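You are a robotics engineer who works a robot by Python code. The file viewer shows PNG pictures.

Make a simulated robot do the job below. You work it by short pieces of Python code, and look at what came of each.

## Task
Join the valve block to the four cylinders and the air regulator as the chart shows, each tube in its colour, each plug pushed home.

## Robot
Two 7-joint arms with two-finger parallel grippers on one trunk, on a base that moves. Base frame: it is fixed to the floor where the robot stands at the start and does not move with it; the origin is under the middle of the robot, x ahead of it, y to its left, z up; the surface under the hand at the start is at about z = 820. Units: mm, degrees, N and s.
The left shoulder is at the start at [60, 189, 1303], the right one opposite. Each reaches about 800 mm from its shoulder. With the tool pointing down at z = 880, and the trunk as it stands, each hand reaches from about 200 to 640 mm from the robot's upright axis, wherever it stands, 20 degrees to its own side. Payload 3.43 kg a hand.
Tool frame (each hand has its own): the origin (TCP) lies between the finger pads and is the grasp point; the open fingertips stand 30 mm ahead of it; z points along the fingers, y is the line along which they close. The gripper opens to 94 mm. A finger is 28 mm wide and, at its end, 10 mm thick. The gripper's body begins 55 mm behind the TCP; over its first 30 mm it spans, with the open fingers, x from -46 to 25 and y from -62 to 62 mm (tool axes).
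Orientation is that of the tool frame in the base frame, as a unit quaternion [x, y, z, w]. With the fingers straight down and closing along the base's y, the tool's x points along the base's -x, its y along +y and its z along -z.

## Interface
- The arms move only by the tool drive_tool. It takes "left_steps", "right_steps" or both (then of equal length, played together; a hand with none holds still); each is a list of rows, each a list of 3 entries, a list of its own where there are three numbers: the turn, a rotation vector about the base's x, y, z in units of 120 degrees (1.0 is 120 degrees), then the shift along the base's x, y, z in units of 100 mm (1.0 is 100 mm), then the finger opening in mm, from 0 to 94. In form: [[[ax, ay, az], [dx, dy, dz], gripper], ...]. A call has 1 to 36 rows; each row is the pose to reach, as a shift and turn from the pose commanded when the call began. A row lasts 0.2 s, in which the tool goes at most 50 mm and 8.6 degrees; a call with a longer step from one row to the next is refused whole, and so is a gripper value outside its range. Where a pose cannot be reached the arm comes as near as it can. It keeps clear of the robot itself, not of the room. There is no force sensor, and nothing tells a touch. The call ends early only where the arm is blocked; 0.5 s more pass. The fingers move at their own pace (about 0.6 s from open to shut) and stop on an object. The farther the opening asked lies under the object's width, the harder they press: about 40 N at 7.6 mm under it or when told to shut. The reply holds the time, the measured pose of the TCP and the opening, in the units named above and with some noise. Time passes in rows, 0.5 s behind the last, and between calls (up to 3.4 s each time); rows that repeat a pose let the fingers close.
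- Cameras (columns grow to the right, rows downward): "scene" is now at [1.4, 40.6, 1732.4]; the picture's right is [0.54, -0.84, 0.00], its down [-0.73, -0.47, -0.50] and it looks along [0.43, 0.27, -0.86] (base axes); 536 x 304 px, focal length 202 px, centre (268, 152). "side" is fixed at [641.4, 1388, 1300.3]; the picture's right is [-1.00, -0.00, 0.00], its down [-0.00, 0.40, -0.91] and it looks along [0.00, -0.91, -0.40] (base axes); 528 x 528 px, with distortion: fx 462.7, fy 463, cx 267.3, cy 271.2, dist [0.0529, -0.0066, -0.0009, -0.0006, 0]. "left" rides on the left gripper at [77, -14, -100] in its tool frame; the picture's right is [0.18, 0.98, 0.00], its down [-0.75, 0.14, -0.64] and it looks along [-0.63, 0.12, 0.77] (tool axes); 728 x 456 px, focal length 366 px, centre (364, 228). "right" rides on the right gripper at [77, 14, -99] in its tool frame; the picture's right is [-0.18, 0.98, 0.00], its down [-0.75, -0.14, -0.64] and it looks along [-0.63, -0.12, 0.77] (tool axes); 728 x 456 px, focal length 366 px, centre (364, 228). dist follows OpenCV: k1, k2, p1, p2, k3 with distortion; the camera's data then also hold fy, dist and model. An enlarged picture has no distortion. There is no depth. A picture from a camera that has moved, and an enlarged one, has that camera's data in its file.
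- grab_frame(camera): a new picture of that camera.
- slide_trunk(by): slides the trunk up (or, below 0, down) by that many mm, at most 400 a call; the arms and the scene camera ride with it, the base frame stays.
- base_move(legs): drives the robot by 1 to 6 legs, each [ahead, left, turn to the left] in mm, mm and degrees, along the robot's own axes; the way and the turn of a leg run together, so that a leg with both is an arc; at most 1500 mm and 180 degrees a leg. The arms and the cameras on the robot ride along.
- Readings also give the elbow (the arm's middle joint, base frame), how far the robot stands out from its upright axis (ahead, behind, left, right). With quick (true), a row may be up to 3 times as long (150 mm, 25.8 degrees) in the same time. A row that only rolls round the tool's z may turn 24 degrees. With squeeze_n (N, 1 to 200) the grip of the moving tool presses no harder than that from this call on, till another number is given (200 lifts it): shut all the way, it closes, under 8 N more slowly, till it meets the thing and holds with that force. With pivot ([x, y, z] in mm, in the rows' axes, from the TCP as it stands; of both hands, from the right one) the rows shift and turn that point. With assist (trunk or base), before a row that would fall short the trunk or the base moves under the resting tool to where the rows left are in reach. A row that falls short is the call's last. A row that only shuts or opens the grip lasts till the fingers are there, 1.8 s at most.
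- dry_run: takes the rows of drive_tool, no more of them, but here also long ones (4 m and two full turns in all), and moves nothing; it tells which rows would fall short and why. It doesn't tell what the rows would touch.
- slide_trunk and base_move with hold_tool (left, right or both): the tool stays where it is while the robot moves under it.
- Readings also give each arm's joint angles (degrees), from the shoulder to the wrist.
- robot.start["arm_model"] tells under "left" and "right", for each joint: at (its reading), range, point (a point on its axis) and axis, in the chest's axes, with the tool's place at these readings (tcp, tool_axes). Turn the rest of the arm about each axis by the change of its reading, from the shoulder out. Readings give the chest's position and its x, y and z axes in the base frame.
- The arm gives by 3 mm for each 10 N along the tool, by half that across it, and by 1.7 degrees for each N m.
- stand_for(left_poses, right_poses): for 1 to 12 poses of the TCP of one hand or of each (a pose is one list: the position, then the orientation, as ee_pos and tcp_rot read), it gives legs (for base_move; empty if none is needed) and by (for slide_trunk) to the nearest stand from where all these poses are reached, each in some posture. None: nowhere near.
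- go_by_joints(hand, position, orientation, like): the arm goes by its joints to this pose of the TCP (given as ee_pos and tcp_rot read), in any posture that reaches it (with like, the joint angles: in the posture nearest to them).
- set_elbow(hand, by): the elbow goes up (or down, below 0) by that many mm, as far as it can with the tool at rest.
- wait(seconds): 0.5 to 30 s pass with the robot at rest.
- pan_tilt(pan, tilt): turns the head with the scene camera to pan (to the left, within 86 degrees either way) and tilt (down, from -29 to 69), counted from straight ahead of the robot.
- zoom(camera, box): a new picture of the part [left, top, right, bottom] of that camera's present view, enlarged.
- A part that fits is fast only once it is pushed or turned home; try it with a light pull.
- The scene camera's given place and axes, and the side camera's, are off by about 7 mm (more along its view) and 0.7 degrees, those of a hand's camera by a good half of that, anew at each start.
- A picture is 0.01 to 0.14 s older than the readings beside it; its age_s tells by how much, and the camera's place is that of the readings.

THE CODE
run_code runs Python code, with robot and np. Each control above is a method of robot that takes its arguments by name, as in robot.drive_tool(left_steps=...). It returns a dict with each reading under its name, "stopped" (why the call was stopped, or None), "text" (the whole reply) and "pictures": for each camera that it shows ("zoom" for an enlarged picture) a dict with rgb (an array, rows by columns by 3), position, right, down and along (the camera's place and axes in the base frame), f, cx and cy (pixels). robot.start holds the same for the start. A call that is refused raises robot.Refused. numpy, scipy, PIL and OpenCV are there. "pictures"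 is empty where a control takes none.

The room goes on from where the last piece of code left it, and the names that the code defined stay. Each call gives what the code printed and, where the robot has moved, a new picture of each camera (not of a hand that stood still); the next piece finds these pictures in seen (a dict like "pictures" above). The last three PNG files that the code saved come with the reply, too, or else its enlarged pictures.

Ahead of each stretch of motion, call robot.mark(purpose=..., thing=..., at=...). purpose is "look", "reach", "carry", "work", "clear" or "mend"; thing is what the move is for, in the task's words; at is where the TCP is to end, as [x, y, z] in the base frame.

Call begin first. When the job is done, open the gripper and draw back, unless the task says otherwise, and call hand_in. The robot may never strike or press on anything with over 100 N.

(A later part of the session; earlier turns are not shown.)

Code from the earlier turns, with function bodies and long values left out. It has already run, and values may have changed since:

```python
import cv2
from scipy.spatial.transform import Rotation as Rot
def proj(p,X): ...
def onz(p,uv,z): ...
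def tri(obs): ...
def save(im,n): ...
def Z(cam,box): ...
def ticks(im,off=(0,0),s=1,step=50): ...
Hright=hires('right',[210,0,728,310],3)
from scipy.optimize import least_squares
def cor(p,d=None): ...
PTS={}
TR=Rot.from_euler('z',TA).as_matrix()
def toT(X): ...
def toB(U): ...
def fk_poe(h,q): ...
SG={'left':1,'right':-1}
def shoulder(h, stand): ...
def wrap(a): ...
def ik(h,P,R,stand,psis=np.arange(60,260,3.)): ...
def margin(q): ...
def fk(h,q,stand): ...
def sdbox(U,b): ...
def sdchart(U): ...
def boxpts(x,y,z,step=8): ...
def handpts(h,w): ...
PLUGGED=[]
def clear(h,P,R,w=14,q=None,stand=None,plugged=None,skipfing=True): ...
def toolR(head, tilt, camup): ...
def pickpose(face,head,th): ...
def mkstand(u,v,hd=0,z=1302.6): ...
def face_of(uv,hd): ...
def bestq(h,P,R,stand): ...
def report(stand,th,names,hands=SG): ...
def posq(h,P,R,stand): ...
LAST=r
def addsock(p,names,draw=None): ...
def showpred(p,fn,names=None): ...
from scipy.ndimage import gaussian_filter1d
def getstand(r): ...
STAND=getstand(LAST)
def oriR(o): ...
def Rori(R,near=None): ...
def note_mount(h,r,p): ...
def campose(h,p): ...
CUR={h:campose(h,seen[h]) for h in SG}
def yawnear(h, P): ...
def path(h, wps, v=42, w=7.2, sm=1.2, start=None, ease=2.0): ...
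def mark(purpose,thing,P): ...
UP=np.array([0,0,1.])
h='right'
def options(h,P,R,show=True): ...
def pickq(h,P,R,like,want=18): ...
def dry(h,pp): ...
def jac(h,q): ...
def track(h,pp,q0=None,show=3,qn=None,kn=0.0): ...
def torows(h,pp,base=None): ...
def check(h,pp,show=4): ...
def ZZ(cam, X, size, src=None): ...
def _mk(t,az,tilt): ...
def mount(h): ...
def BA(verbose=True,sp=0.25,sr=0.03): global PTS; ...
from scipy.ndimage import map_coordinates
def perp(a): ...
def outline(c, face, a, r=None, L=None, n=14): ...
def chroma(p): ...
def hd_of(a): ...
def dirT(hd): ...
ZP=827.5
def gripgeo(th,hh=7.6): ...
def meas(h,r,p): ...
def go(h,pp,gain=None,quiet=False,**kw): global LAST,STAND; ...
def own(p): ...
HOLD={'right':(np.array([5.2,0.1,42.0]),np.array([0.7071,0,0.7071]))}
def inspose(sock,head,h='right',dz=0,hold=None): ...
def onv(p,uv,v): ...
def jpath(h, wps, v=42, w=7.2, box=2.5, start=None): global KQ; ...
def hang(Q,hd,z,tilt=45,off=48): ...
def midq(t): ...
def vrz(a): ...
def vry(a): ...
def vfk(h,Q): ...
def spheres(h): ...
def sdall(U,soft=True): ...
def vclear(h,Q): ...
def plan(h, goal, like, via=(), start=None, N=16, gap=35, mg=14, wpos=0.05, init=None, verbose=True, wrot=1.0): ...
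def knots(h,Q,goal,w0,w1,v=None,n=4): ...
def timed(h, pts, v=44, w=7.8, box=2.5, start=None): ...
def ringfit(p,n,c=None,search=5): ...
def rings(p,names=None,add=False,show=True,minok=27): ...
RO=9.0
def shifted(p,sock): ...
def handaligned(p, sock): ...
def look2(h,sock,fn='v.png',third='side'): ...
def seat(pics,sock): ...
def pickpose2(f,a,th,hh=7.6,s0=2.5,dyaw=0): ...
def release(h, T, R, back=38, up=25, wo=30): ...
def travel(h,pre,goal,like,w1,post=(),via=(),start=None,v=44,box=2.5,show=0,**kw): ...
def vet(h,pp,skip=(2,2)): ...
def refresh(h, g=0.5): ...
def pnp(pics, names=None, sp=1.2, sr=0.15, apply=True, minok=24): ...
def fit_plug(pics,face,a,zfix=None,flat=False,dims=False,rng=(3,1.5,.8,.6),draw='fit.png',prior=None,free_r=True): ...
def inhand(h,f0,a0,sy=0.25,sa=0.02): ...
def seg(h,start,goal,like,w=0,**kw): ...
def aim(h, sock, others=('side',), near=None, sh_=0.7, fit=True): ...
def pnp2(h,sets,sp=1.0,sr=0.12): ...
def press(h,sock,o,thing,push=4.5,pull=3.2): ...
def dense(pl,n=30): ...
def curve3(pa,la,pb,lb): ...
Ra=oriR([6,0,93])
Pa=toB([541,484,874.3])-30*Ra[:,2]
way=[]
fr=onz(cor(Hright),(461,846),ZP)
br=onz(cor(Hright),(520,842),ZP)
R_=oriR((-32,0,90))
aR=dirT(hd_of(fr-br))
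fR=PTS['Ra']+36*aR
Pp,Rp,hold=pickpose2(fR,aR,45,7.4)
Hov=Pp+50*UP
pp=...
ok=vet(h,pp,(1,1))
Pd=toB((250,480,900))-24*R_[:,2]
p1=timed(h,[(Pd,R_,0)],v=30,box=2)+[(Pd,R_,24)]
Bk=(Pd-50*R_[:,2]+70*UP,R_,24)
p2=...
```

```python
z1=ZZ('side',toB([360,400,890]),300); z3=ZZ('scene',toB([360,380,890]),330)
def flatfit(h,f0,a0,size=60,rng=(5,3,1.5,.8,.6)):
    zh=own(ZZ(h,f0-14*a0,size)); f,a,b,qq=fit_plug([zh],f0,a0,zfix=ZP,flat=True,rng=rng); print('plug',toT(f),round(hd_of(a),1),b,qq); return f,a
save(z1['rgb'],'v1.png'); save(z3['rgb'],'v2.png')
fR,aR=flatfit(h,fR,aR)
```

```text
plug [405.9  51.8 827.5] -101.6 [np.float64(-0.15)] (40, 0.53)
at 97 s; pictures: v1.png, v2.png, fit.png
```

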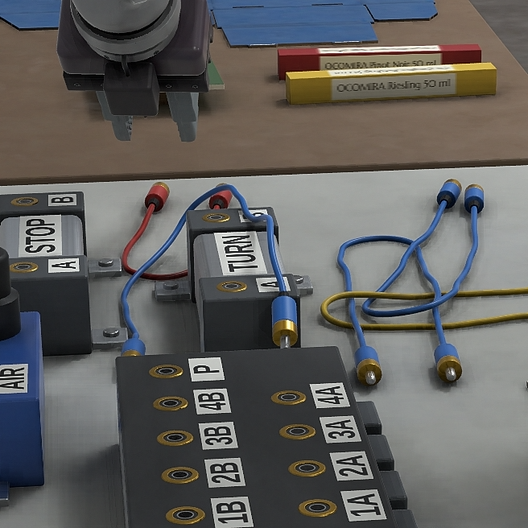

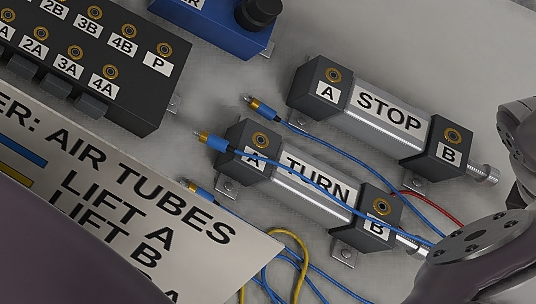

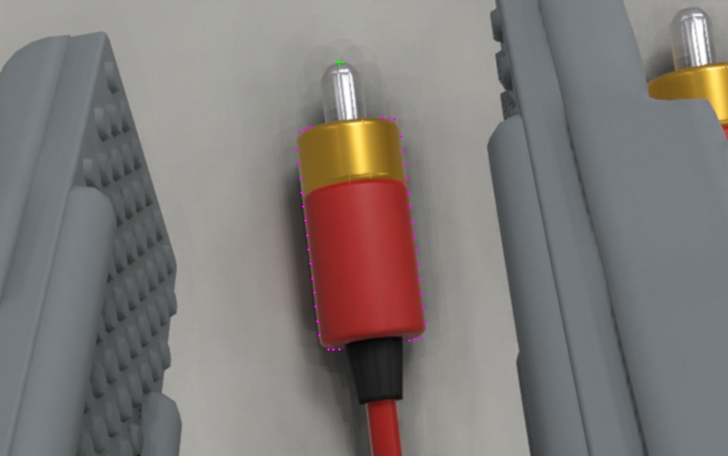

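```python
PLUGGED.clear()
z1=ZZ('side',toB([390,200,880]),200); z3=ZZ('scene',toB([390,300,850]),200)
for v in (100,150,200,250): print(v,onv(z1,(264,264),v))
save(ticks(z1['rgb']),'v1.png'); save(ticks(z3['rgb']),'v2.png')
zz=Z('right',[0,0,728,456])
```

```text
100 [385.  100.  849.2]
150 [387.5 150.  864.4]
200 [390.  200.  879.5]
250 [392.5 250.  894.7]
at 97 s; pictures: v1.png, v2.png
```

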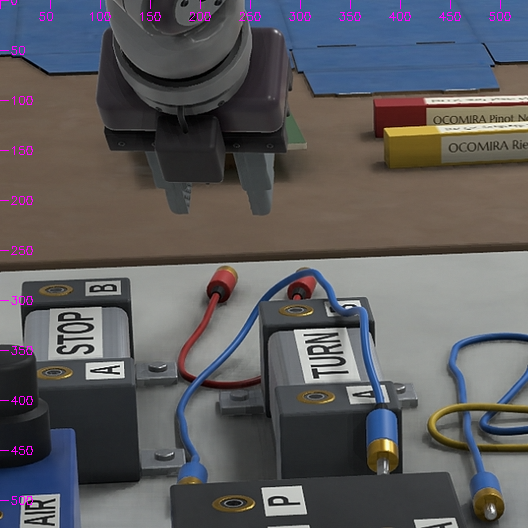

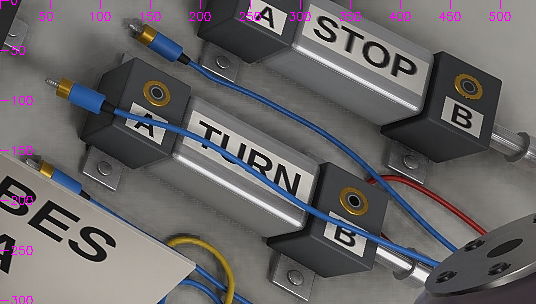

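```python
def grasp(h,f,a,th,thing,hh=7.4,w=30,purpose='reach',lead=20):
    Pp,Rp,hold=pickpose2(f,a,th,hh); print(clear(h,Pp,Rp,w))
    pp=timed(h,[(Pp+lead*UP,Rp,w),(Pp,Rp,w)],v=18,box=1.5); pp+=[(Pp,Rp,0)]
    if 'every row' not in dry(h,pp)['text']: return None
    mark(purpose,thing,Pp); r=go(h,pp,gain=0.4); HOLD[h]=hold
    P,R=CUR[h]; print('C0 z',(P+R@[-14.5,0,30])[2].round(1)); return r
def held(h,f,a,others=(),zfix=ZP):
    # refines how the plug sits in the hand, just after the grasp
    P,R=CUR[h]; pics=[own(ZZ(h,f-14*a,60))]+[ZZ(c,f-14*a,60) for c in others]
    f1,a1,b,qq=fit_plug(pics,P+R@HOLD[h][0],a,rng=(2,1,.6),zfix=zfix,prior=lambda f_,a_:np.r_[(((f_-P)@R)[1]-0.1)/0.3,(a_@R)[1]/0.005,(a_-a)[2]/(0.003 if zfix else 0.03)])
    print('in tool',((f1-P)@R).round(2).tolist(),(a1@R).round(3).tolist(),'planned',HOLD[h][0].round(2).tolist(),b,qq)
    at=a1@R; at[1]=0; HOLD[h]=((f1-P)@R,at/np.linalg.norm(at))
r=grasp(h,fR,aR,45,'red tube plug')
```

```text
{'fing': (35, 'stoprod'), 'body': (14, 'stop'), 'cam': (123, 'stop'), 'wrist': (36, 'stop')}
DRY: every row is in reach
t 98.5 at [412.9  85.5 852. ] err [0.5 0.9 1.1] [-0.05, 0.34, 0.1] grip 12.3 q [ 29. 106.  -4.  40. -68.  47. -53.] chest z 1304.1 []
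C0 z 820.5
at 99 s; pictures: scene, right, side
```

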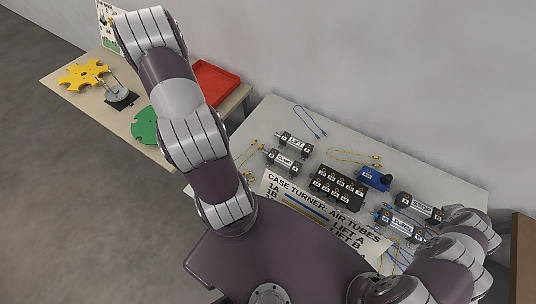

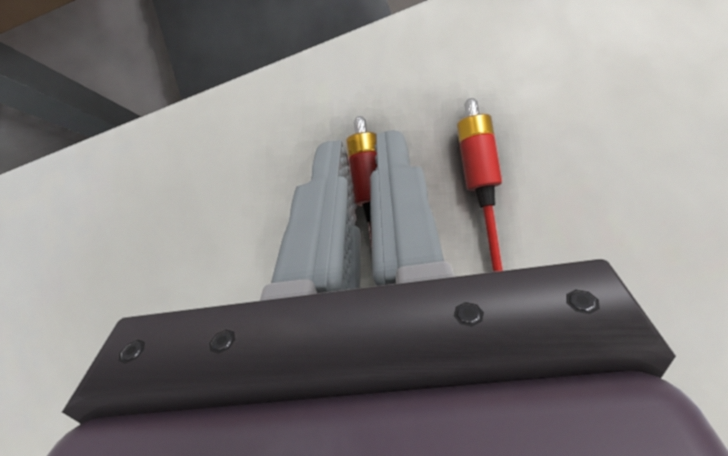

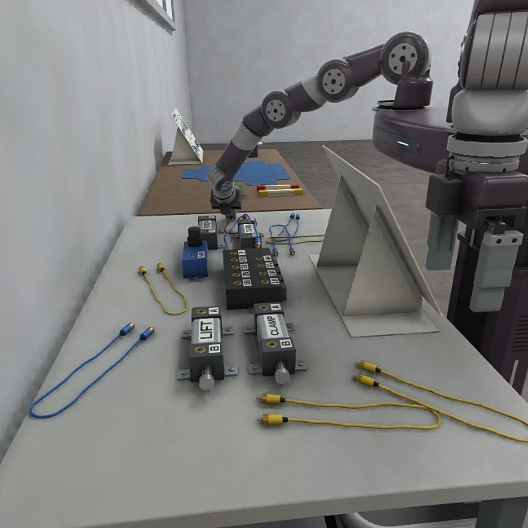

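```python
held(h,fR,aR)
P,R=CUR[h]; q=np.array(LAST[h+'_joint angles'])
Gt=(toB([425,105,1215]),oriR([0,-30,-110])); options(h,*Gt)
Gl=(toB([462,690,1190]),oriR([12,0,180])); options(h,*Gl)
for hd in (0,15,30): print(hd); options(h,*inspose('AIR',hd,dz=20))
```

```text
in tool [7.29, -0.02, 41.99] [0.707, -0.007, 0.708] planned [7.0, 0.0, 41.04] [np.float64(-0.11)] (23, 0.79)
   (1, -1, -1) [ 32.  37.  14.  72. -36.  47. -79.] psi 122 m 8 (278, 'wall')
   (-1, 1, 1) [ 32.  37.  14.  72. 144. -47. 101.] psi 122 m 20 (278, 'wall')
   (1, -1, 1) [-29.  36.   9.  81.  -8.  44.  35.] psi 126 m 11 (226, 'chart')
0
   (1, -1, 1) [  -8.   39.   91.   24. -163.   19.  170.] psi 154 m 1 (25, 'air')
   (-1, 1, -1) [ -8.  61.  32.  83.   8. -41.  -1.] psi 176 m 58 (25, 'air')
15
   (1, 1, -1) [  -0.   40.   86.   30.  152.   22. -165.] psi 156 m 7 (17, 'knob')
   (-1, -1, 1) [ -0.  58.  38.  78. -16. -39.   2.] psi 174 m 57 (17, 'knob')
30
   (1, 1, -1) [   6.   46.   73.   39.  123.   29. -154.] psi 158 m 18 (9, 'knob')
   (-1, -1, 1) [  6.  59.  38.  73. -43. -37.  10.] psi 170 m 57 (9, 'knob')
at 99 s; pictures: fit.png
```

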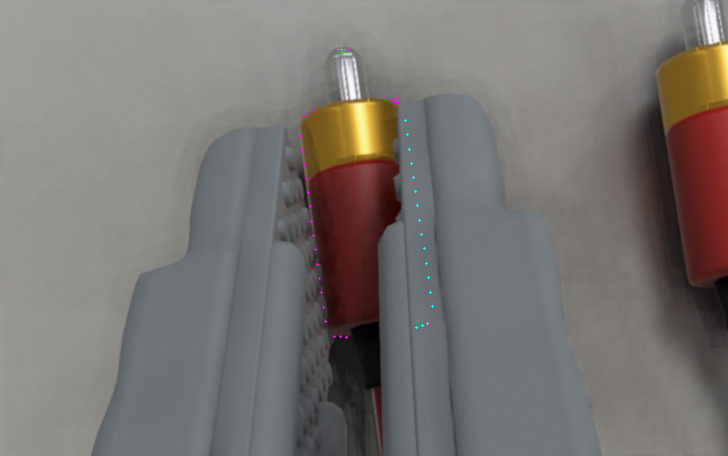

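```python
Gt=(toB([430,85,1230]),oriR([8,-30,-110]))
pp=timed(h,[(P+40*UP,R,0),(toB([425,55,1020]),oriR([-2,-40,-104]),0),Gt+(0,)],v=36,box=3.5)
if vet(h,pp):
    mark('carry','red tube',Gt[0]); r=go(h,pp,gain=0.8)
    z=Z('side',[150,60,350,260])
```

```text
rows 15 end q [ 35.  44.  -8.  86. -33.  37. -82.] margin 8.0 clear 41.0 row 2 sphere 0
DRY: every row is in reach
t 102.4 at [ 429.3   84.5 1230.8] err [-0.8 -0.7  1. ] [-0.23, 0.12, -0.0] grip 12.7 q [ 35.  43.  -5.  85. -34.  37. -82.] chest z 1304.1 []
at 103 s; pictures: scene, right, side, 368_zoom.png
```

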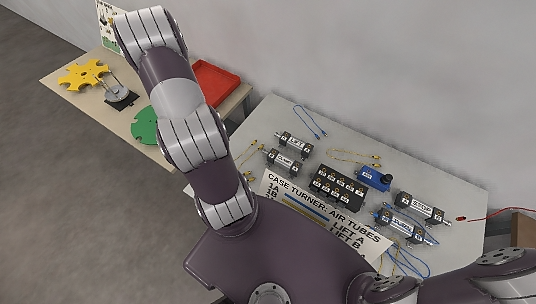

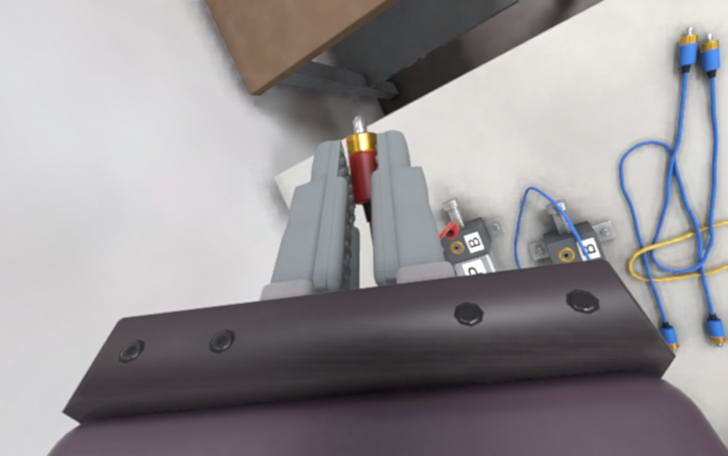

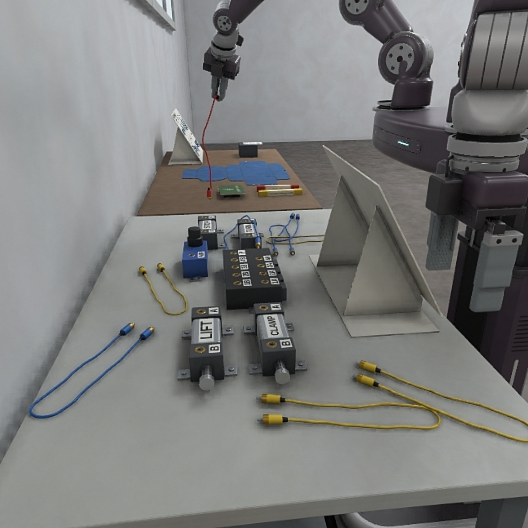

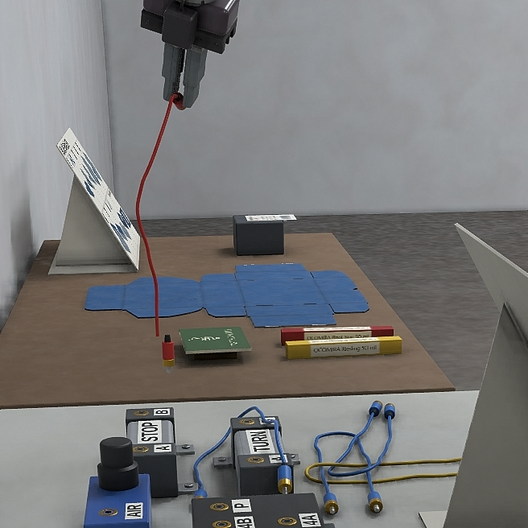

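```python
sd_=dict(seen['side']); sd_['cam']='side'; print(onv(sd_,(209,201),130))
S_=(CUR[h][0],CUR[h][1],0,np.array(LAST[h+'_joint angles']))
G1=(toB([440,520,1250]),oriR([22,-6,-165])); Gl=(toB([462,690,1195]),oriR([20,0,180]))
options(h,*G1); options(h,*Gl)
k1,s1=seg(h,S_,G1,[-5,25,5,90,-10,40,0],N=8); k2,s2=seg(h,s1,Gl,s1[3],N=5)
pp=timed(h,k1+k2,v=38,box=5.5)
if vet(h,pp):
    mark('carry','red tube',Gl[0]); r=go(h,pp,gain=0.8)
    zs=dict(Z('side',[130,120,330,320]),cam='side')
```

```text
[479.1 130.  902.1]
   (1, -1, 1) [-12.  11.  16. 103. -20.  31.  13.] psi 130 m 24 (229, 'chart')
   (-1, 1, -1) [ -12.   23.   -7.  116.  158.  -29. -165.] psi 132 m 6 (229, 'chart')
   (1, -1, 1) [-31.  32.  10.  88. -18.  34.  45.] psi 130 m 21 (209, 'chart')
   (-1, 1, -1) [ -31.   32.   10.   88.  162.  -34. -135.] psi 130 m 2 (209, 'chart')
plan cost 192 end q [-12.  19.  -0. 113. -21.  30.  14.] margin 17.0 clear 157.0
plan cost 36 end q [-31.  40.  -8.  98. -19.  33.  45.] margin 18.0 clear 148.0
rows 22 end q [-31.  36.   1.  93. -19.  33.  45.] margin 17.0 clear 151.0 row 14 sphere 13
DRY: every row is in reach
t 112.6 at [ 461.3  690.1 1195.4] err [-0.8  0.1  0.5] [0.15, 0.01, -0.21] grip 12.7 q [-31.  33.   6.  91. -18.  34.  45.] chest z 1303.6 []
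at 113 s; pictures: scene, right, side, 373_zoom.png
```

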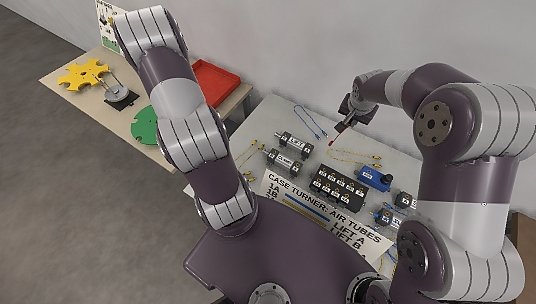

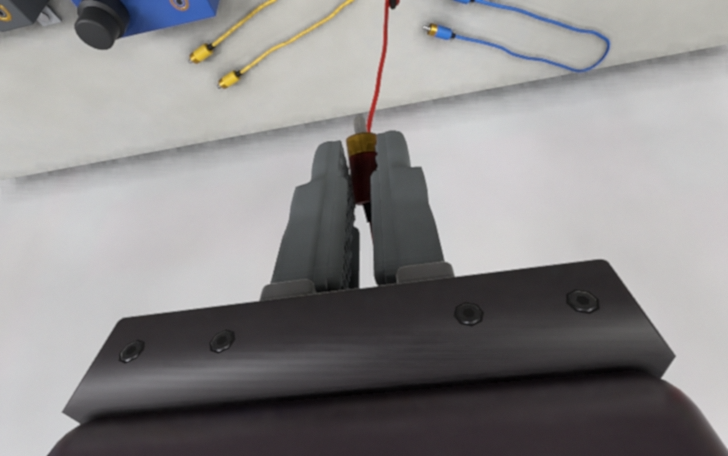

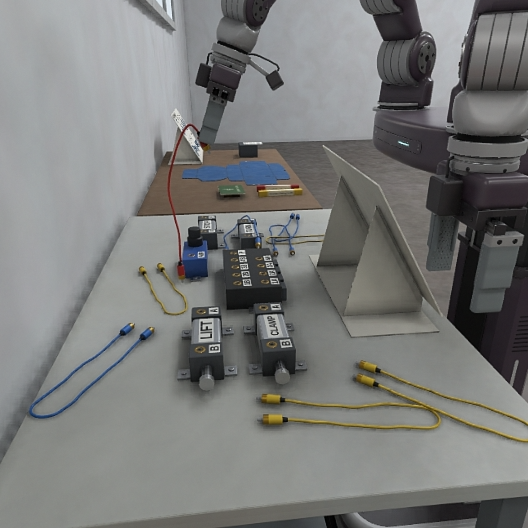

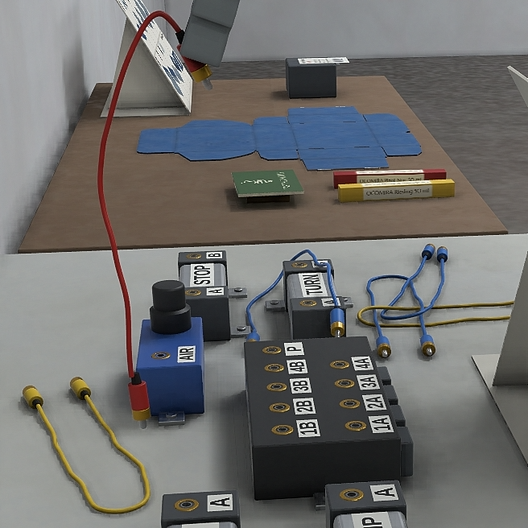

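```python
print(onv(zs,(143,428),690))
S_=(CUR[h][0],CUR[h][1],0,np.array(LAST[h+'_joint angles']))
Pi,Ri=inspose('AIR',8,dz=20); options(h,Pi,Ri)
A=(toB([440,688,1135]),oriR([22,0,180]),0,22)
Q=plan(h,(Pi+35*UP,Ri),[-4,60,35,80,-5,-40,0],via=[toB([450,610,1060])],start=A[:3]+(S_[3],),N=10,gap=25)
pp=timed(h,[A]+knots(h,Q,(Pi+35*UP,Ri),0,0)+[(Pi,Ri,0,15)],v=28,box=3)
print(np.c_[toT(vfk(h,Q)[0]),Q][::2].round())
if vet(h,pp):
    mark('carry','red tube plug to AIR',Pi); r=go(h,pp,gain=0.8)
```

```text
[532.7 690.  880.9]
   (-1, -1, 1) [ -3.  61.  33.  83.  -5. -41.   0.] psi 176 m 59 (21, 'knob')
plan cost 157 end q [ -3.  48.  44.  80.  -5. -37.   1.] margin 39.0 clear 65.0
[[ 440.  688. 1135.  -32.   31.   19.   92.  -32.   22.   61.]
 [ 461.  640. 1096.  -24.   32.   25.   93.  -45.   10.   58.]
 [ 470.  604. 1059.  -16.   34.   30.   92.  -50.   -4.   50.]
 [ 479.  575. 1026.   -9.   37.   35.   89.  -40.  -16.   35.]
 [ 491.  544.  992.   -5.   42.   40.   85.  -23.  -26.   18.]
 [ 501.  506.  961.   -3.   48.   44.   80.   -5.  -37.    1.]]
rows 18 end q [ -3.  39.  93.  21. -10. -18.   6.] margin 0.0 clear 30.0 row 15 sphere 1
DRY: every row is in reach
t 119.0 at [502.1 507.7 924.3] err [ 1.1  1.5 -1.6] [-0.16, 0.08, -0.18] grip 12.7 q [ -4.  40.  87.  30.  -7. -21.   4.] chest z 1302.3 []
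at 119 s; pictures: scene, right, side
```

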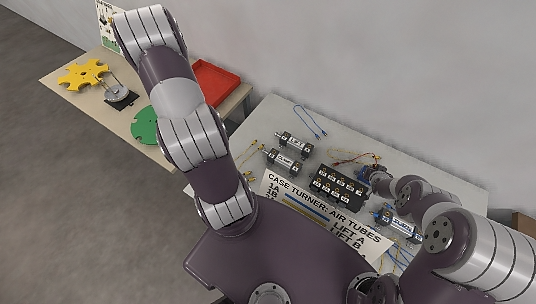

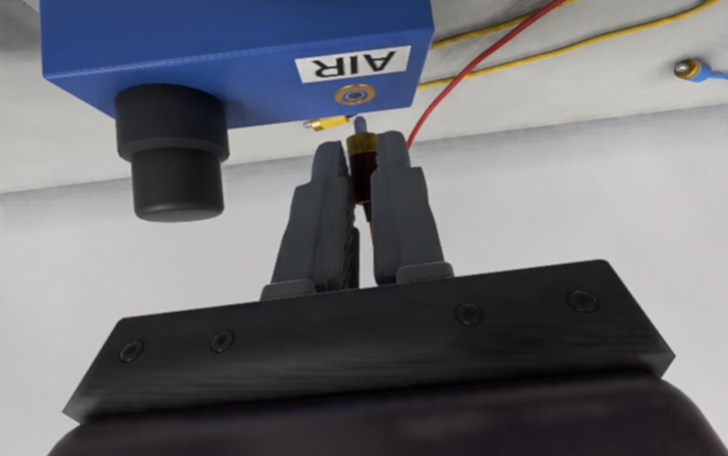

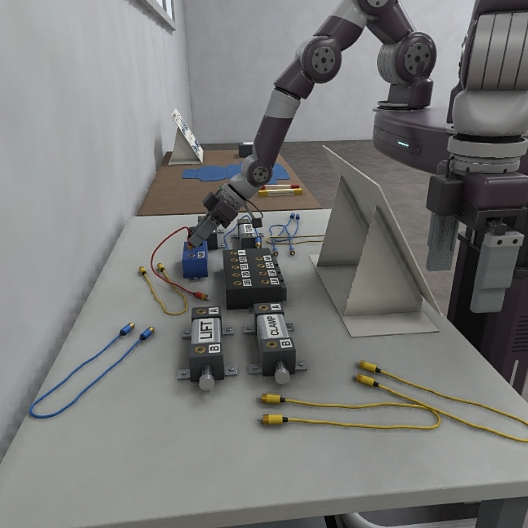

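```python
def ringfit(p,n,c=None,search=5):
    c=cor(p) if c is None else c; X=PTS[n]; sc=c['f']/((X-c['position'])@c['along']); th=np.radians(np.arange(0,360,10)); e=np.stack([np.cos(th),np.sin(th),0*th],1)
    uv0=proj(c,X); H_,W_=p['rgb'].shape[:2]
    if not(0<uv0[0]<W_ and 0<uv0[1]<H_) or sc<0: return None
    if '_br' not in p:
        im=cv2.GaussianBlur(p['rgb'].astype(np.float32),(0,0),0.7); d=np.minimum(im[...,0],im[...,1]*1.6)-im[...,2]
        p['_br']=np.clip(d-8,0,None)/(im.max(2)*0.5+60); p['_br2']=d/(im.max(2)*0.5+60)
    B=p['_br2'] if n=='AIR' else p['_br']; g=np.arange(-search*sc,search*sc+.1,max(1,sc/4)); S=np.stack(np.meshgrid(g,g),-1).reshape(-1,2)
    def samp(r): q=proj(c,X+r*e)[None]+S[:,None]; return map_coordinates(B,[q[...,1],q[...,0]],order=1).mean(1)
    score=samp(7.4)-0.5*samp(3.5)-0.7*samp(11); sh=S[score.argmax()].copy(); scl=1.0
    if score.max()<0.08: return None
    o=proj(c,X+RO*e); nn=np.roll(o,-1,0)-np.roll(o,1,0); nn=nn[:,::-1]*[1,-1]; nn/=np.linalg.norm(nn,axis=1)[:,None]; nn*=np.sign(((o-uv0)*nn).sum(1))[:,None]
    for rg in (1.2,0.7):
        pos=uv0+sh+(o-uv0)*scl; t=np.arange(-rg*sc-1.5,rg*sc+1.5,.2); pts=pos[:,None]+t[None,:,None]*nn[:,None]
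        gr=-gaussian_filter1d(map_coordinates(B,[pts[...,1],pts[...,0]],order=1),3,axis=1,order=1); k=gr.argmax(1); gm=gr.max(1)
        ok=(gm>0.35*np.percentile(gm,75))&(k>1)&(k<len(t)-2); E=pts[np.arange(len(k)),k]
        if ok.sum()<10: return None
        s=least_squares(lambda v:np.r_[((E-(uv0+v[:2]+(o-uv0)*v[2]))*nn).sum(1)[ok]/max(0.5,sc*0.1),(v[2]-1)/0.03],[*sh,scl],loss='cauchy'); sh,scl=s.x[:2],s.x[2]
    return uv0+sh,scl,int(ok.sum()),float(np.median(np.abs(s.fun))*.5),sh/sc
off,a,off0=aim(h,'AIR',near=[],sh_=1.5)
```

```text
pnp ['AIR'] shift [0.13, -0.36, 0.24] turn [-0.01, -0.0, -0.0] res 0.0 scales [np.float64(0.99)]
pnp [('AIR', 0.99)] shift [0.13, -0.37, 0.24] turn [-0.0, -0.0, -0.0] res 0.0
prior [1.0, 0.69, 18.93] axis [-0.001, -0.002, -1.0]
side ring off [0.06, 0.09] scale 0.997 36 0.21
fit   [-0.16, 0.58, 19.23] axis [-0.032, -0.01, -0.999] [np.float64(-0.3), np.float64(-0.54)] (47, 0.56) in tool [7.89, 0.03, 40.96] [0.729, -0.004, 0.685]
at 120 s; pictures: fit.png
```

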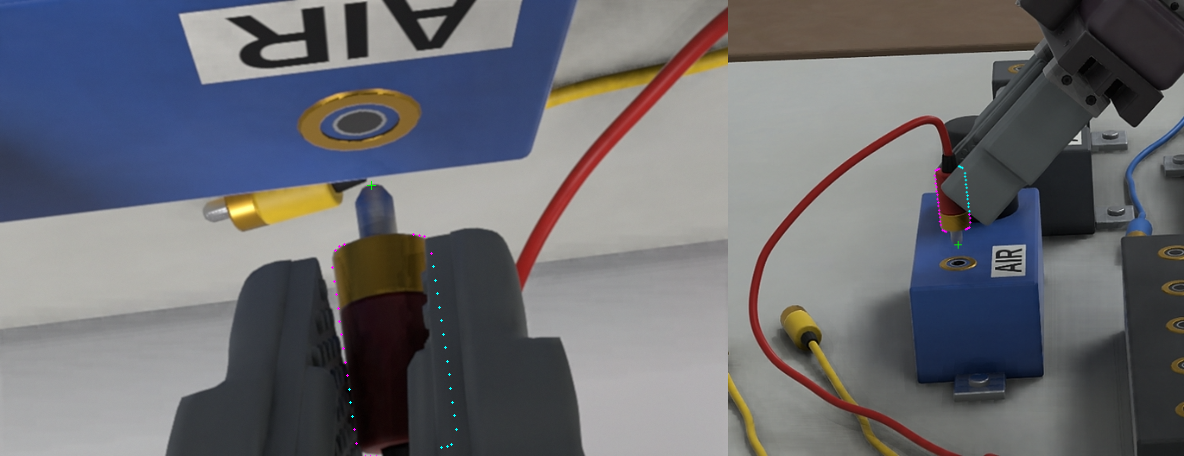

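```python
ZP=828.3
o=off*0.8+off0*0.2
T,R,ok=press(h,'AIR',o,'red tube plug',pull=2.6)
zh,zsd=look2(h,'AIR')
```

```text
t 121.6 at [502.2 506.7 900.9] err [-0.3 -0.2  3.8] [0.11, -0.65, -0.03] grip 12.7 q [ -4.  47.  81.  31.  -6. -25.   3.] chest z 1305.3 []
pressed: hand is [-0.3 -0.2 -0.8] from the seat
t 123.0 at [502.2 506.7 908. ] err [ 0.5 -0.  -2.8] [0.03, 0.28, -0.11] grip 12.7 q [ -4.  46.  82.  32.  -7. -24.   3.] chest z 1304.8 []
at 124 s; pictures: scene, right, side, v.png
```

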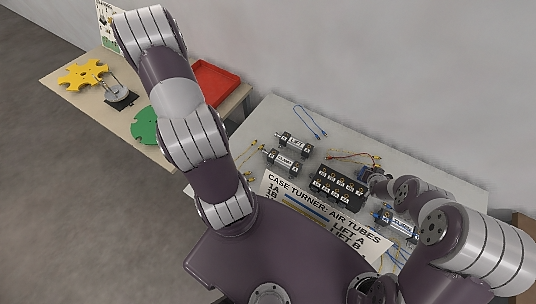

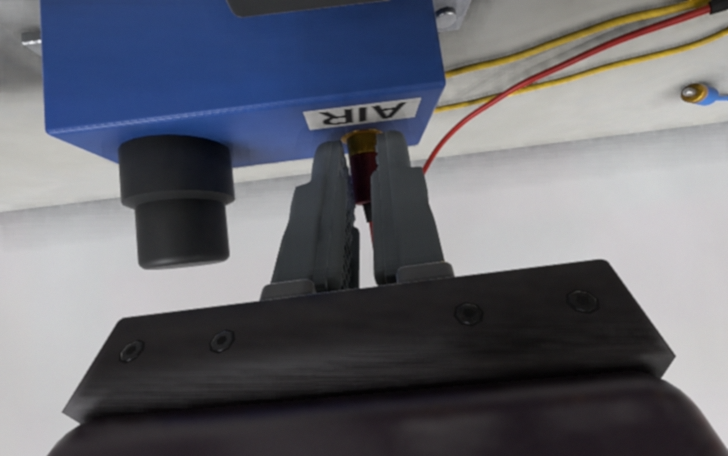

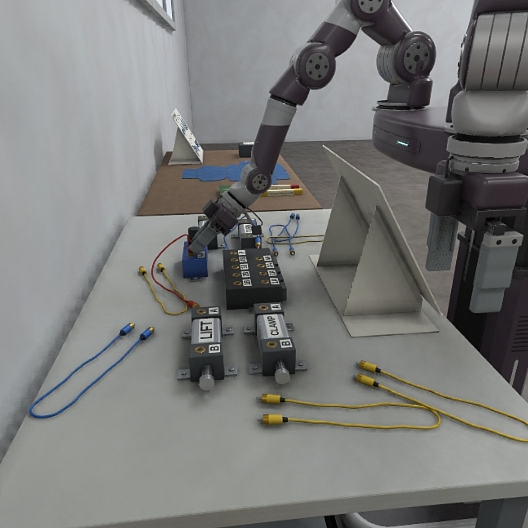

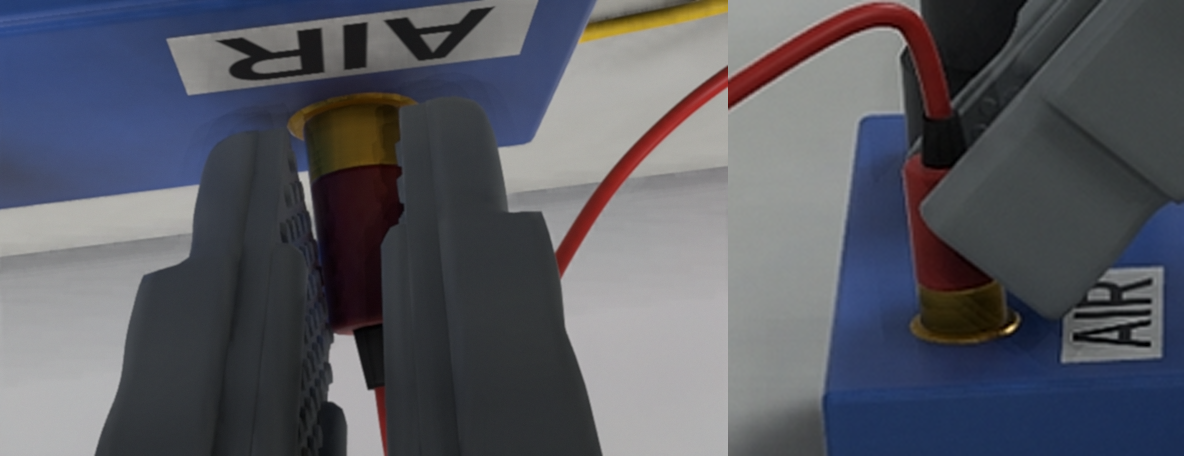

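```python
PLUGGED.append('AIR')
g=toB([520,720,ZP]); z1=ZZ('side',g,120); z3=ZZ('scene',toB([530,680,ZP]),150)
save(ticks(z1['rgb']),'v1.png'); save(ticks(z3['rgb']),'v2.png')
```

```text
at 124 s; pictures: v1.png, v2.png
```

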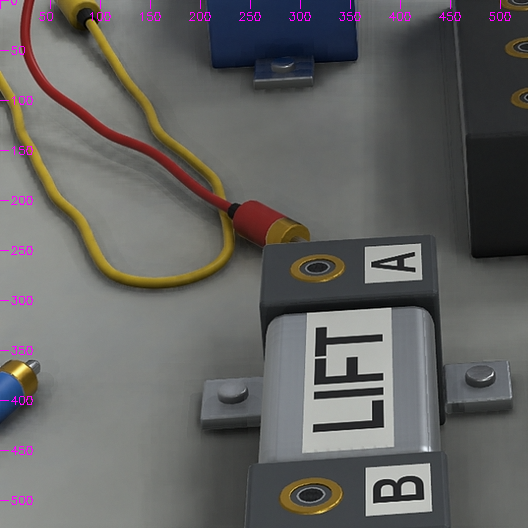

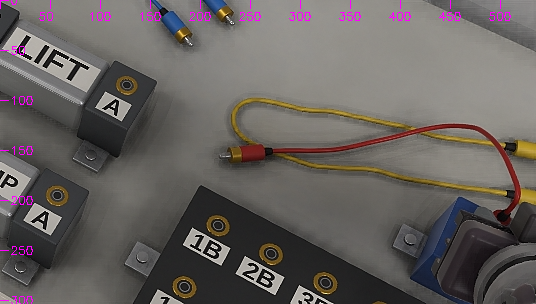

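```python
def local(p,names):
    # fixed camera's picture, shifted so that nearby rings sit where they are seen
    rs=rings(p,names,show=False,minok=24)
    if not rs: return p
    d=np.mean([x[0]-proj(cor(p),PTS[n]) for n,x in rs.items()],0); q=dict(p); q['cx']+=d[0]; q['cy']+=d[1]; return q
z1l=local(z1,['LIFTA']); z3l=local(z3,['1B','2B','LIFTA'])
B,e=tri([(cor(z1l),(228,207)),(cor(z3l),(273,151))]); tip=onz(cor(z3l),(220,155),826); print(toT(B),e,toT(tip),np.linalg.norm(tip-B))
a0=(tip-B)/np.linalg.norm(tip-B)
f,a,b,qq=fit_plug([z1l,z3l],B+36*a0,a0,rng=(3,2,1,.6)); print(toT(f),hd_of(a),np.degrees(np.arcsin(a[2])),b,qq)
for th in (35,40,45):
    for dy in (0,-15,-30):
        Pp,Rp,hold=pickpose2(f,a,th,8.2,dyaw=dy); print('th',th,'dyaw',dy); options('right',Pp,Rp); options('left',Pp,Rp)
```

```text
[533.5 675.2 827.9] [0.8, 0.8] [506.4 711.2 826. ] 45.14381985019311
[509.5 704.7 828. ] 128.91043997648305 0.185897155006015 [np.float64(-0.27), np.float64(-0.38)] (65, 0.34)
th 35 dyaw 0
th 35 dyaw -15
th 35 dyaw -30
th 40 dyaw 0
th 40 dyaw -15
th 40 dyaw -30
th 45 dyaw 0
th 45 dyaw -15
th 45 dyaw -30
at 124 s; pictures: fit.png
```

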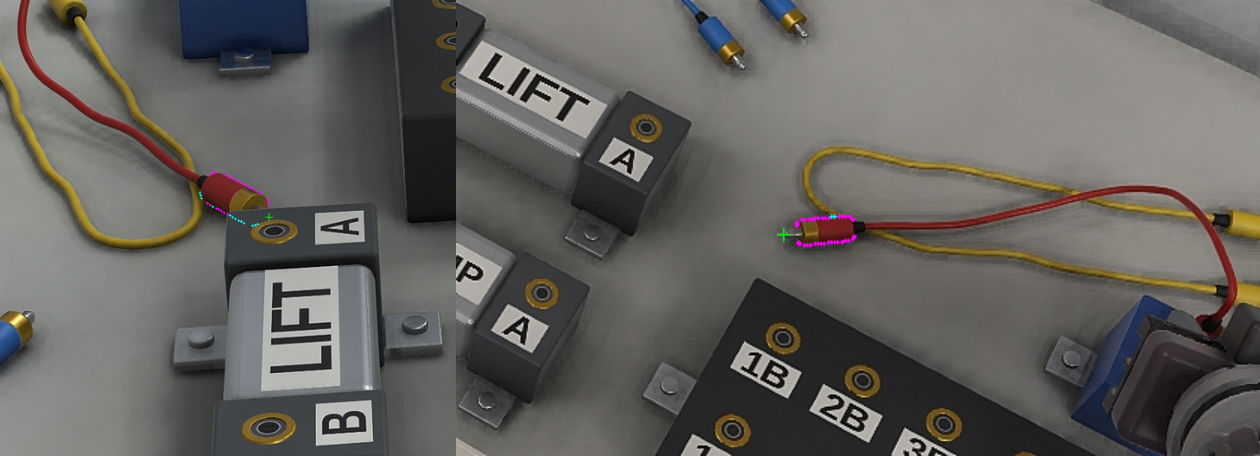

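```python
FR,AR=f,a; ST_REAL=STAND
def uprightpose(f,a,rho,th=0,back=14,depth=3.5):
    # hand across the plug, rolled by rho about the plug's axis so that it leans toward the robot; tip edge `depth` past the axis
    R=toolR(hd_of(a),th,True); best=None
    for sg in (1,-1):
        R2=Rot.from_rotvec(a*np.radians(sg*rho)).as_matrix()@R
        if best is None or (R2[:,2]@TR)[0]>(best[:,2]@TR)[0]: best=R2
    return f-back*a-best[:,2]*(30-depth),best
for z in (1240,1220):
    STAND=ST_REAL[:3]+(z,); print('trunk',z)
    for rho in (6,10):
        Pu,Ru=uprightpose(FR,AR,rho); print(' rho',rho); options(h,Pu,Ru)
    for (u,hd,th) in [(495,80,45),(505,75,45),(490,85,42)]:
        Pp,Rp,hold=pickpose2(toB([u,722,ZP]),dirT(hd),th,8.2); print(' final',u,hd,th); options(h,Pp,Rp)
    for hd in (-75,-60,-45):
        print(' P',hd); options(h,*inspose('P',hd,hold=hold))
STAND=ST_REAL
```

```text
trunk 1240
 rho 6
   (1, 1, 1) [-24.  88.  -3.  52.   3.  38.  73.] psi 136 m 17 (34, 'block')
 rho 10
   (1, 1, 1) [-23.  80.   6.  53.   5.  30.  70.] psi 140 m 25 (30, 'block')
 final 495 80 45
   (1, 1, 1) [-10.  83.   5.  68.  85.  42.  35.] psi 156 m 13 (2, 'block')
   (-1, -1, -1) [ -10.   70.   40.   38. -104.  -43. -133.] psi 148 m 36 (2, 'block')
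 final 505 75 45
   (1, 1, 1) [-11.  79.  13.  64.  90.  39.  35.] psi 156 m 16 (3, 'block')
   (-1, -1, -1) [ -11.   70.   38.   42.  -98.  -40. -136.] psi 150 m 36 (3, 'block')
 final 490 85 42
   (1, 1, 1) [-11.  80.  12.  60.  74.  42.  42.] psi 152 m 13 (7, 'block')
   (-1, -1, -1) [ -11.   73.   30.   45. -110.  -43. -132.] psi 148 m 40 (7, 'block')
 P -75
   (1, -1, 1) [-30.  76.  -2.  91. -62.  54. 161.] psi 164 m 1 (4, 'block')
   (-1, 1, -1) [-30.  61.  28.  71. 120. -56. -23.] psi 160 m 44 (4, 'block')
 P -60
   (1, -1, 1) [-31.  54.  35.  78. -78.  49. 164.] psi 168 m 6 (4, 'block')
   (-1, 1, -1) [-31.  54.  35.  78. 102. -49. -16.] psi 168 m 60 (4, 'block')
 P -45
   (1, -1, 1) [-31.  32.  76.  56. -89.  46. 158.] psi 164 m 9 (4, 'block')
   (-1, 1, 1) [-31.  66.   9. 107.  74. -49.   3.] psi 182 m 35 (4, 'block')
   (-1, 1, -1) [-31.  54.  33.  92.  78. -48.  -3.] psi 178 m 55 (4, 'block')
trunk 1220
 rho 6
   (1, 1, 1) [-24.  84.  -3.  55.   3.  38.  73.] psi 136 m 17 (34, 'block')
 rho 10
   (1, 1, 1) [-23.  78.   5.  58.   5.  30.  70.] psi 140 m 25 (30, 'block')
 final 495 80 45
   (1, 1, 1) [-10.  80.   5.  72.  85.  42.  35.] psi 156 m 13 (2, 'block')
   (-1, -1, -1) [ -10.   65.   41.   41. -104.  -43. -133.] psi 148 m 39 (2, 'block')
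 final 505 75 45
   (1, 1, 1) [-11.  75.  13.  67.  90.  39.  35.] psi 156 m 16 (3, 'block')
   (-1, -1, -1) [ -11.   64.   45.   40. -100.  -40. -132.] psi 148 m 38 (3, 'block')
 final 490 85 42
   (1, 1, 1) [-11.  76.  12.  63.  74.  42.  42.] psi 152 m 13 (7, 'block')
   (-1, -1, -1) [ -11.   69.   31.   48. -110.  -43. -132.] psi 148 m 40 (7, 'block')
 P -75
   (1, -1, 1) [-30.  66.  11.  85. -61.  55. 159.] psi 162 m 0 (4, 'block')
   (-1, 1, -1) [-30.  60.  24.  76. 120. -56. -23.] psi 160 m 44 (4, 'block')
 P -60
   (1, -1, 1) [-31.  53.  31.  84. -78.  49. 164.] psi 168 m 6 (4, 'block')
   (-1, 1, -1) [-31.  53.  31.  84. 102. -49. -16.] psi 168 m 57 (4, 'block')
 P -45
   (1, -1, 1) [-31.  29.  73.  62. -89.  46. 158.] psi 164 m 9 (4, 'block')
   (-1, 1, 1) [-31.  71.  -7. 119.  74. -49.   3.] psi 182 m 19 (4, 'block')
   (-1, 1, -1) [-31.  48.  36.  92.  80. -47.  -5.] psi 176 m 55 (4, 'block')
at 124 s; pictures: none, as the robot has not moved
```

```python
Pu,Ru=uprightpose(FR,AR,9,back=13,depth=3.5); print(toT(Pu),Rori(Ru))
T=T-0.5*UP
rel,B=release(h,T,R)
H_=Pu+(45+62)*UP; options(h,H_,Ru)
pp=rel+travel(h,[B+(22,)],(H_,Ru),[-24,70,0,60,5,40,70],24,via=[toB([470,560,1000])],start=rel[-1],show=1,N=10)
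ok=vet(h,pp,(5,1))
```

```text
[514.4 692.  854.1] [  7.    5.7 128.9]
   (1, 1, 1) [-23.  73.   8.  57.   4.  33.  71.] psi 138 m 22 (72, 'block')
plan cost 363 end q [-23.  64.  37.  30.   4.  41.  72.] margin 7.0 clear 33.0
[[476. 503. 957.  -3.  26.  91.  43.  -7. -25.   3.]
 [466. 548. 952.  -7.  28.  84.  47. -32. -16.  31.]
 [494. 569. 968. -11.  32.  73.  46. -47.  -3.  54.]
 [510. 599. 971. -19.  40.  62.  43. -40.  14.  67.]
 [513. 644. 965. -23.  51.  50.  37. -19.  28.  71.]
 [514. 692. 961. -23.  64.  37.  30.   4.  41.  72.]]
rows 18 end q [-23.  65.  51.   5.   3.  51.  73.] margin 3.0 clear 16.0 row 5 sphere 0
DRY: every row is in reach
at 124 s; pictures: scene, side
```

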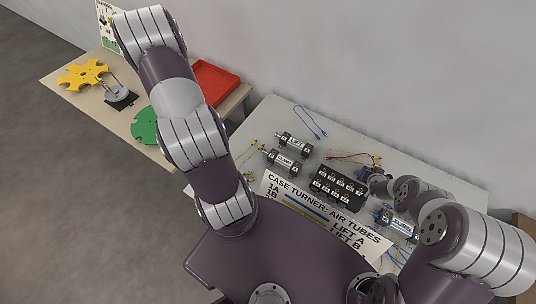

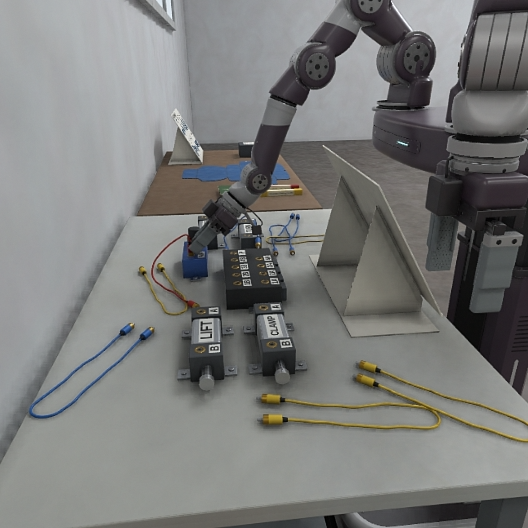

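```python
mark('reach','other plug of the red tube',H_-62*UP)
r=go(h,pp,gain=0.8)
def trunk(by):
    global LAST,STAND
    z0=STAND[3]; r=robot.slide_trunk(by=by); LAST=r; STAND=getstand(r)
    for hh in SG:
        p=robot.grab_frame(camera=hh)['pictures'][hh]; Pm,Rm=meas(hh,r,p); print(hh,'moved',(Pm-CUR[hh][0])@TR); CUR[hh]=(Pm,Rm)
    print('chest',toT([STAND[0],STAND[1],STAND[3]]),r['stopped'],r['right_joint angles'])
trunk(-62)
```

```text
t 128.5 at [513.6 692.6 962. ] err [-1.   0.7  1.2] [-0.37, -0.14, 0.05] grip 24.8 q [-24.  62.  44.  20.   3.  45.  73.] chest z 1302.9 []
left moved [  0.3   0.3 -62.5]
right moved [ -0.3  -0.6 -61.8]
chest [ -49.9  651.8 1240.7] None [-23.5, 62.6, 43.7, 20.3, 3.0, 44.6, 72.7]
at 130 s; pictures: scene, right, left, side
```

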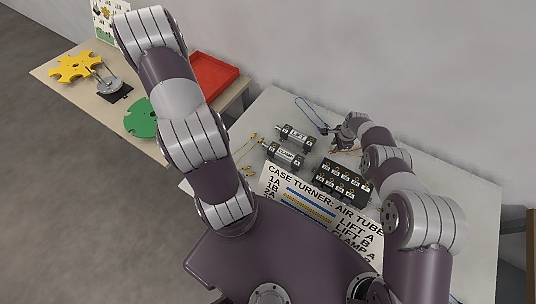

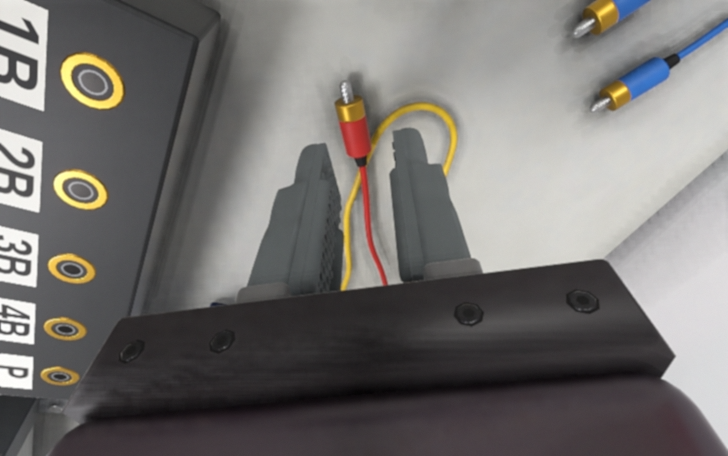

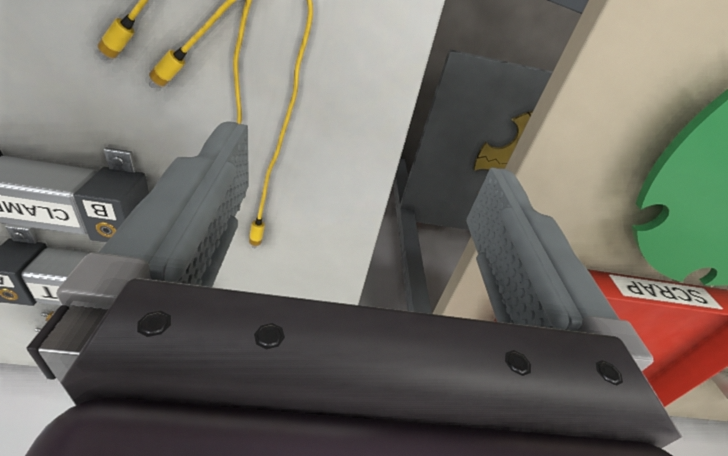

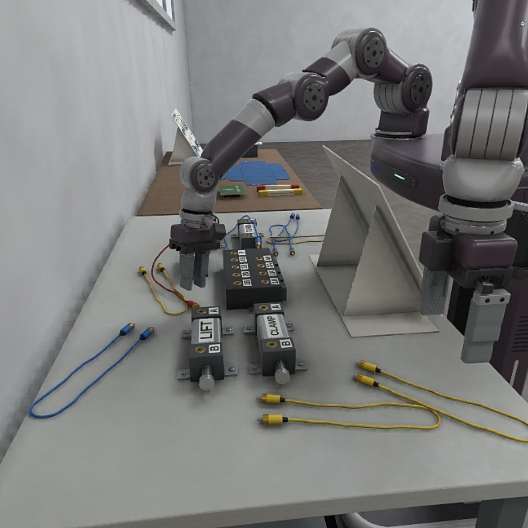

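```python
FR,AR=flatfit(h,FR,AR,size=80)
```

```text
plug [509.5 705.2 828.3] 129.2 [np.float64(-0.16)] (36, 0.41)
at 130 s; pictures: fit.png
```

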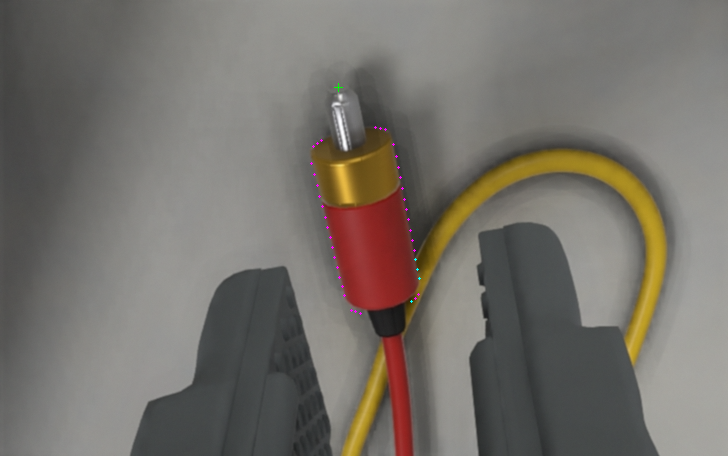

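```python
Pu,Ru=uprightpose(FR,AR,9,back=10,depth=3.0)
F2=toB([497,718,ZP]); A2=dirT(85)
Pv,Rv=uprightpose(F2,A2,6,back=10,depth=4.0); options(h,Pv,Rv)
Pp,Rp,hold=pickpose2(F2,A2,42,7.6)
p1=timed(h,[(Pu+18*UP,Ru,23),(Pu,Ru,23)],v=16,box=1.5)+[(Pu,Ru,0)]
# keep the plug level while it is turned
Rz_=Rot.from_rotvec(UP*np.radians(85-hd_of(AR))).as_matrix(); Rv=Rz_@Ru; Pv=F2+Rz_@(Pu-FR)
options(h,Pv,Rv)
p2=timed(h,[(Pu+10*UP,Ru,0),(Pv+10*UP,Rv,0),(Pv+0.5*UP,Rv,0)],v=14,box=2,start=p1[-1]); p2+=[(Pv+0.5*UP,Rv,18)]
C0t=np.array([-14.5,0,30]); c_a=Pv+Rv@C0t; c_b=Pp+Rp@C0t; rv=Rot.from_matrix(Rp@Rv.T).as_rotvec(); way=[]
for t in np.linspace(0,1,9)[1:]:
    R_=Rot.from_rotvec(rv*t).as_matrix()@Rv; way.append((c_a+(c_b-c_a)*t+UP*0.5-R_@C0t,R_,18))
p3=timed(h,way,v=20,box=2,start=p2[-1])
ok=vet(h,p1+p2+p3,(0,0)); check(h,p1+p2+p3,show=0); print(toT(c_a),toT(c_b))
```

```text
(1, -1, 1) [-28.  82.   6.  50.  -5.  37. 127.] psi 138 m 18 (13, 'block')
   (1, -1, 1) [-29.  83.  -2.  61. -10.  31. 132.] psi 142 m 24 (11, 'block')
rows 24 end q [-10.  73.  54.   6.  57.  51.  66.] margin 4.0 clear -2.0 row 4 sphere 0
DRY: every row is in reach
rows 24 min margin 4 worst (8, 23, ('body', (8, 'block')))
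[495.3 693.6 825.3] [494.9 694.  820.7]
at 130 s; pictures: scene, side
```

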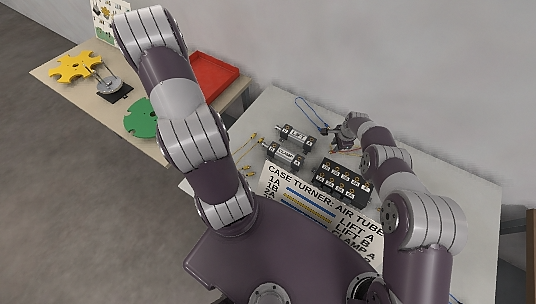

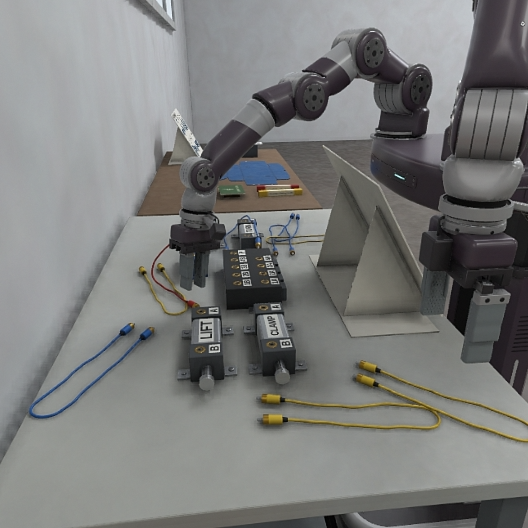

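```python
way=[]
for t in np.linspace(0,1,9)[1:]:
    R_=Rot.from_rotvec(rv*t).as_matrix()@Rv; c=c_a+(c_b-c_a)*t; c[2]=c_b[2]+0.8+(1-t)*2.2; way.append((c-R_@C0t,R_,18))
p3=timed(h,way,v=20,box=2,start=p2[-1])
mark('reach','other plug of the red tube',Pu); r=go(h,p1,gain=0.3)
if 10.5<r[h+'_gripper_width']<14.5:
    mark('carry','other plug of the red tube, turned for a tilted grip',Pp); r=go(h,p2+p3,gain=0.7)
```

```text
t 131.7 at [512.6 694.8 854.9] err [ 0.  -0.1 -0.3] [0.15, 0.02, -0.15] grip 12.8 q [-24.  73.  36.  21.   4.  42.  72.] chest z 1240.7 []
t 136.1 at [493.8 685.2 853.6] err [-0.4  0.6  0.2] [-0.03, 0.03, -0.41] grip 18.0 q [-10.  70.  48.  20.  61.  48.  60.] chest z 1237.9 []
at 136 s; pictures: scene, right, side
```

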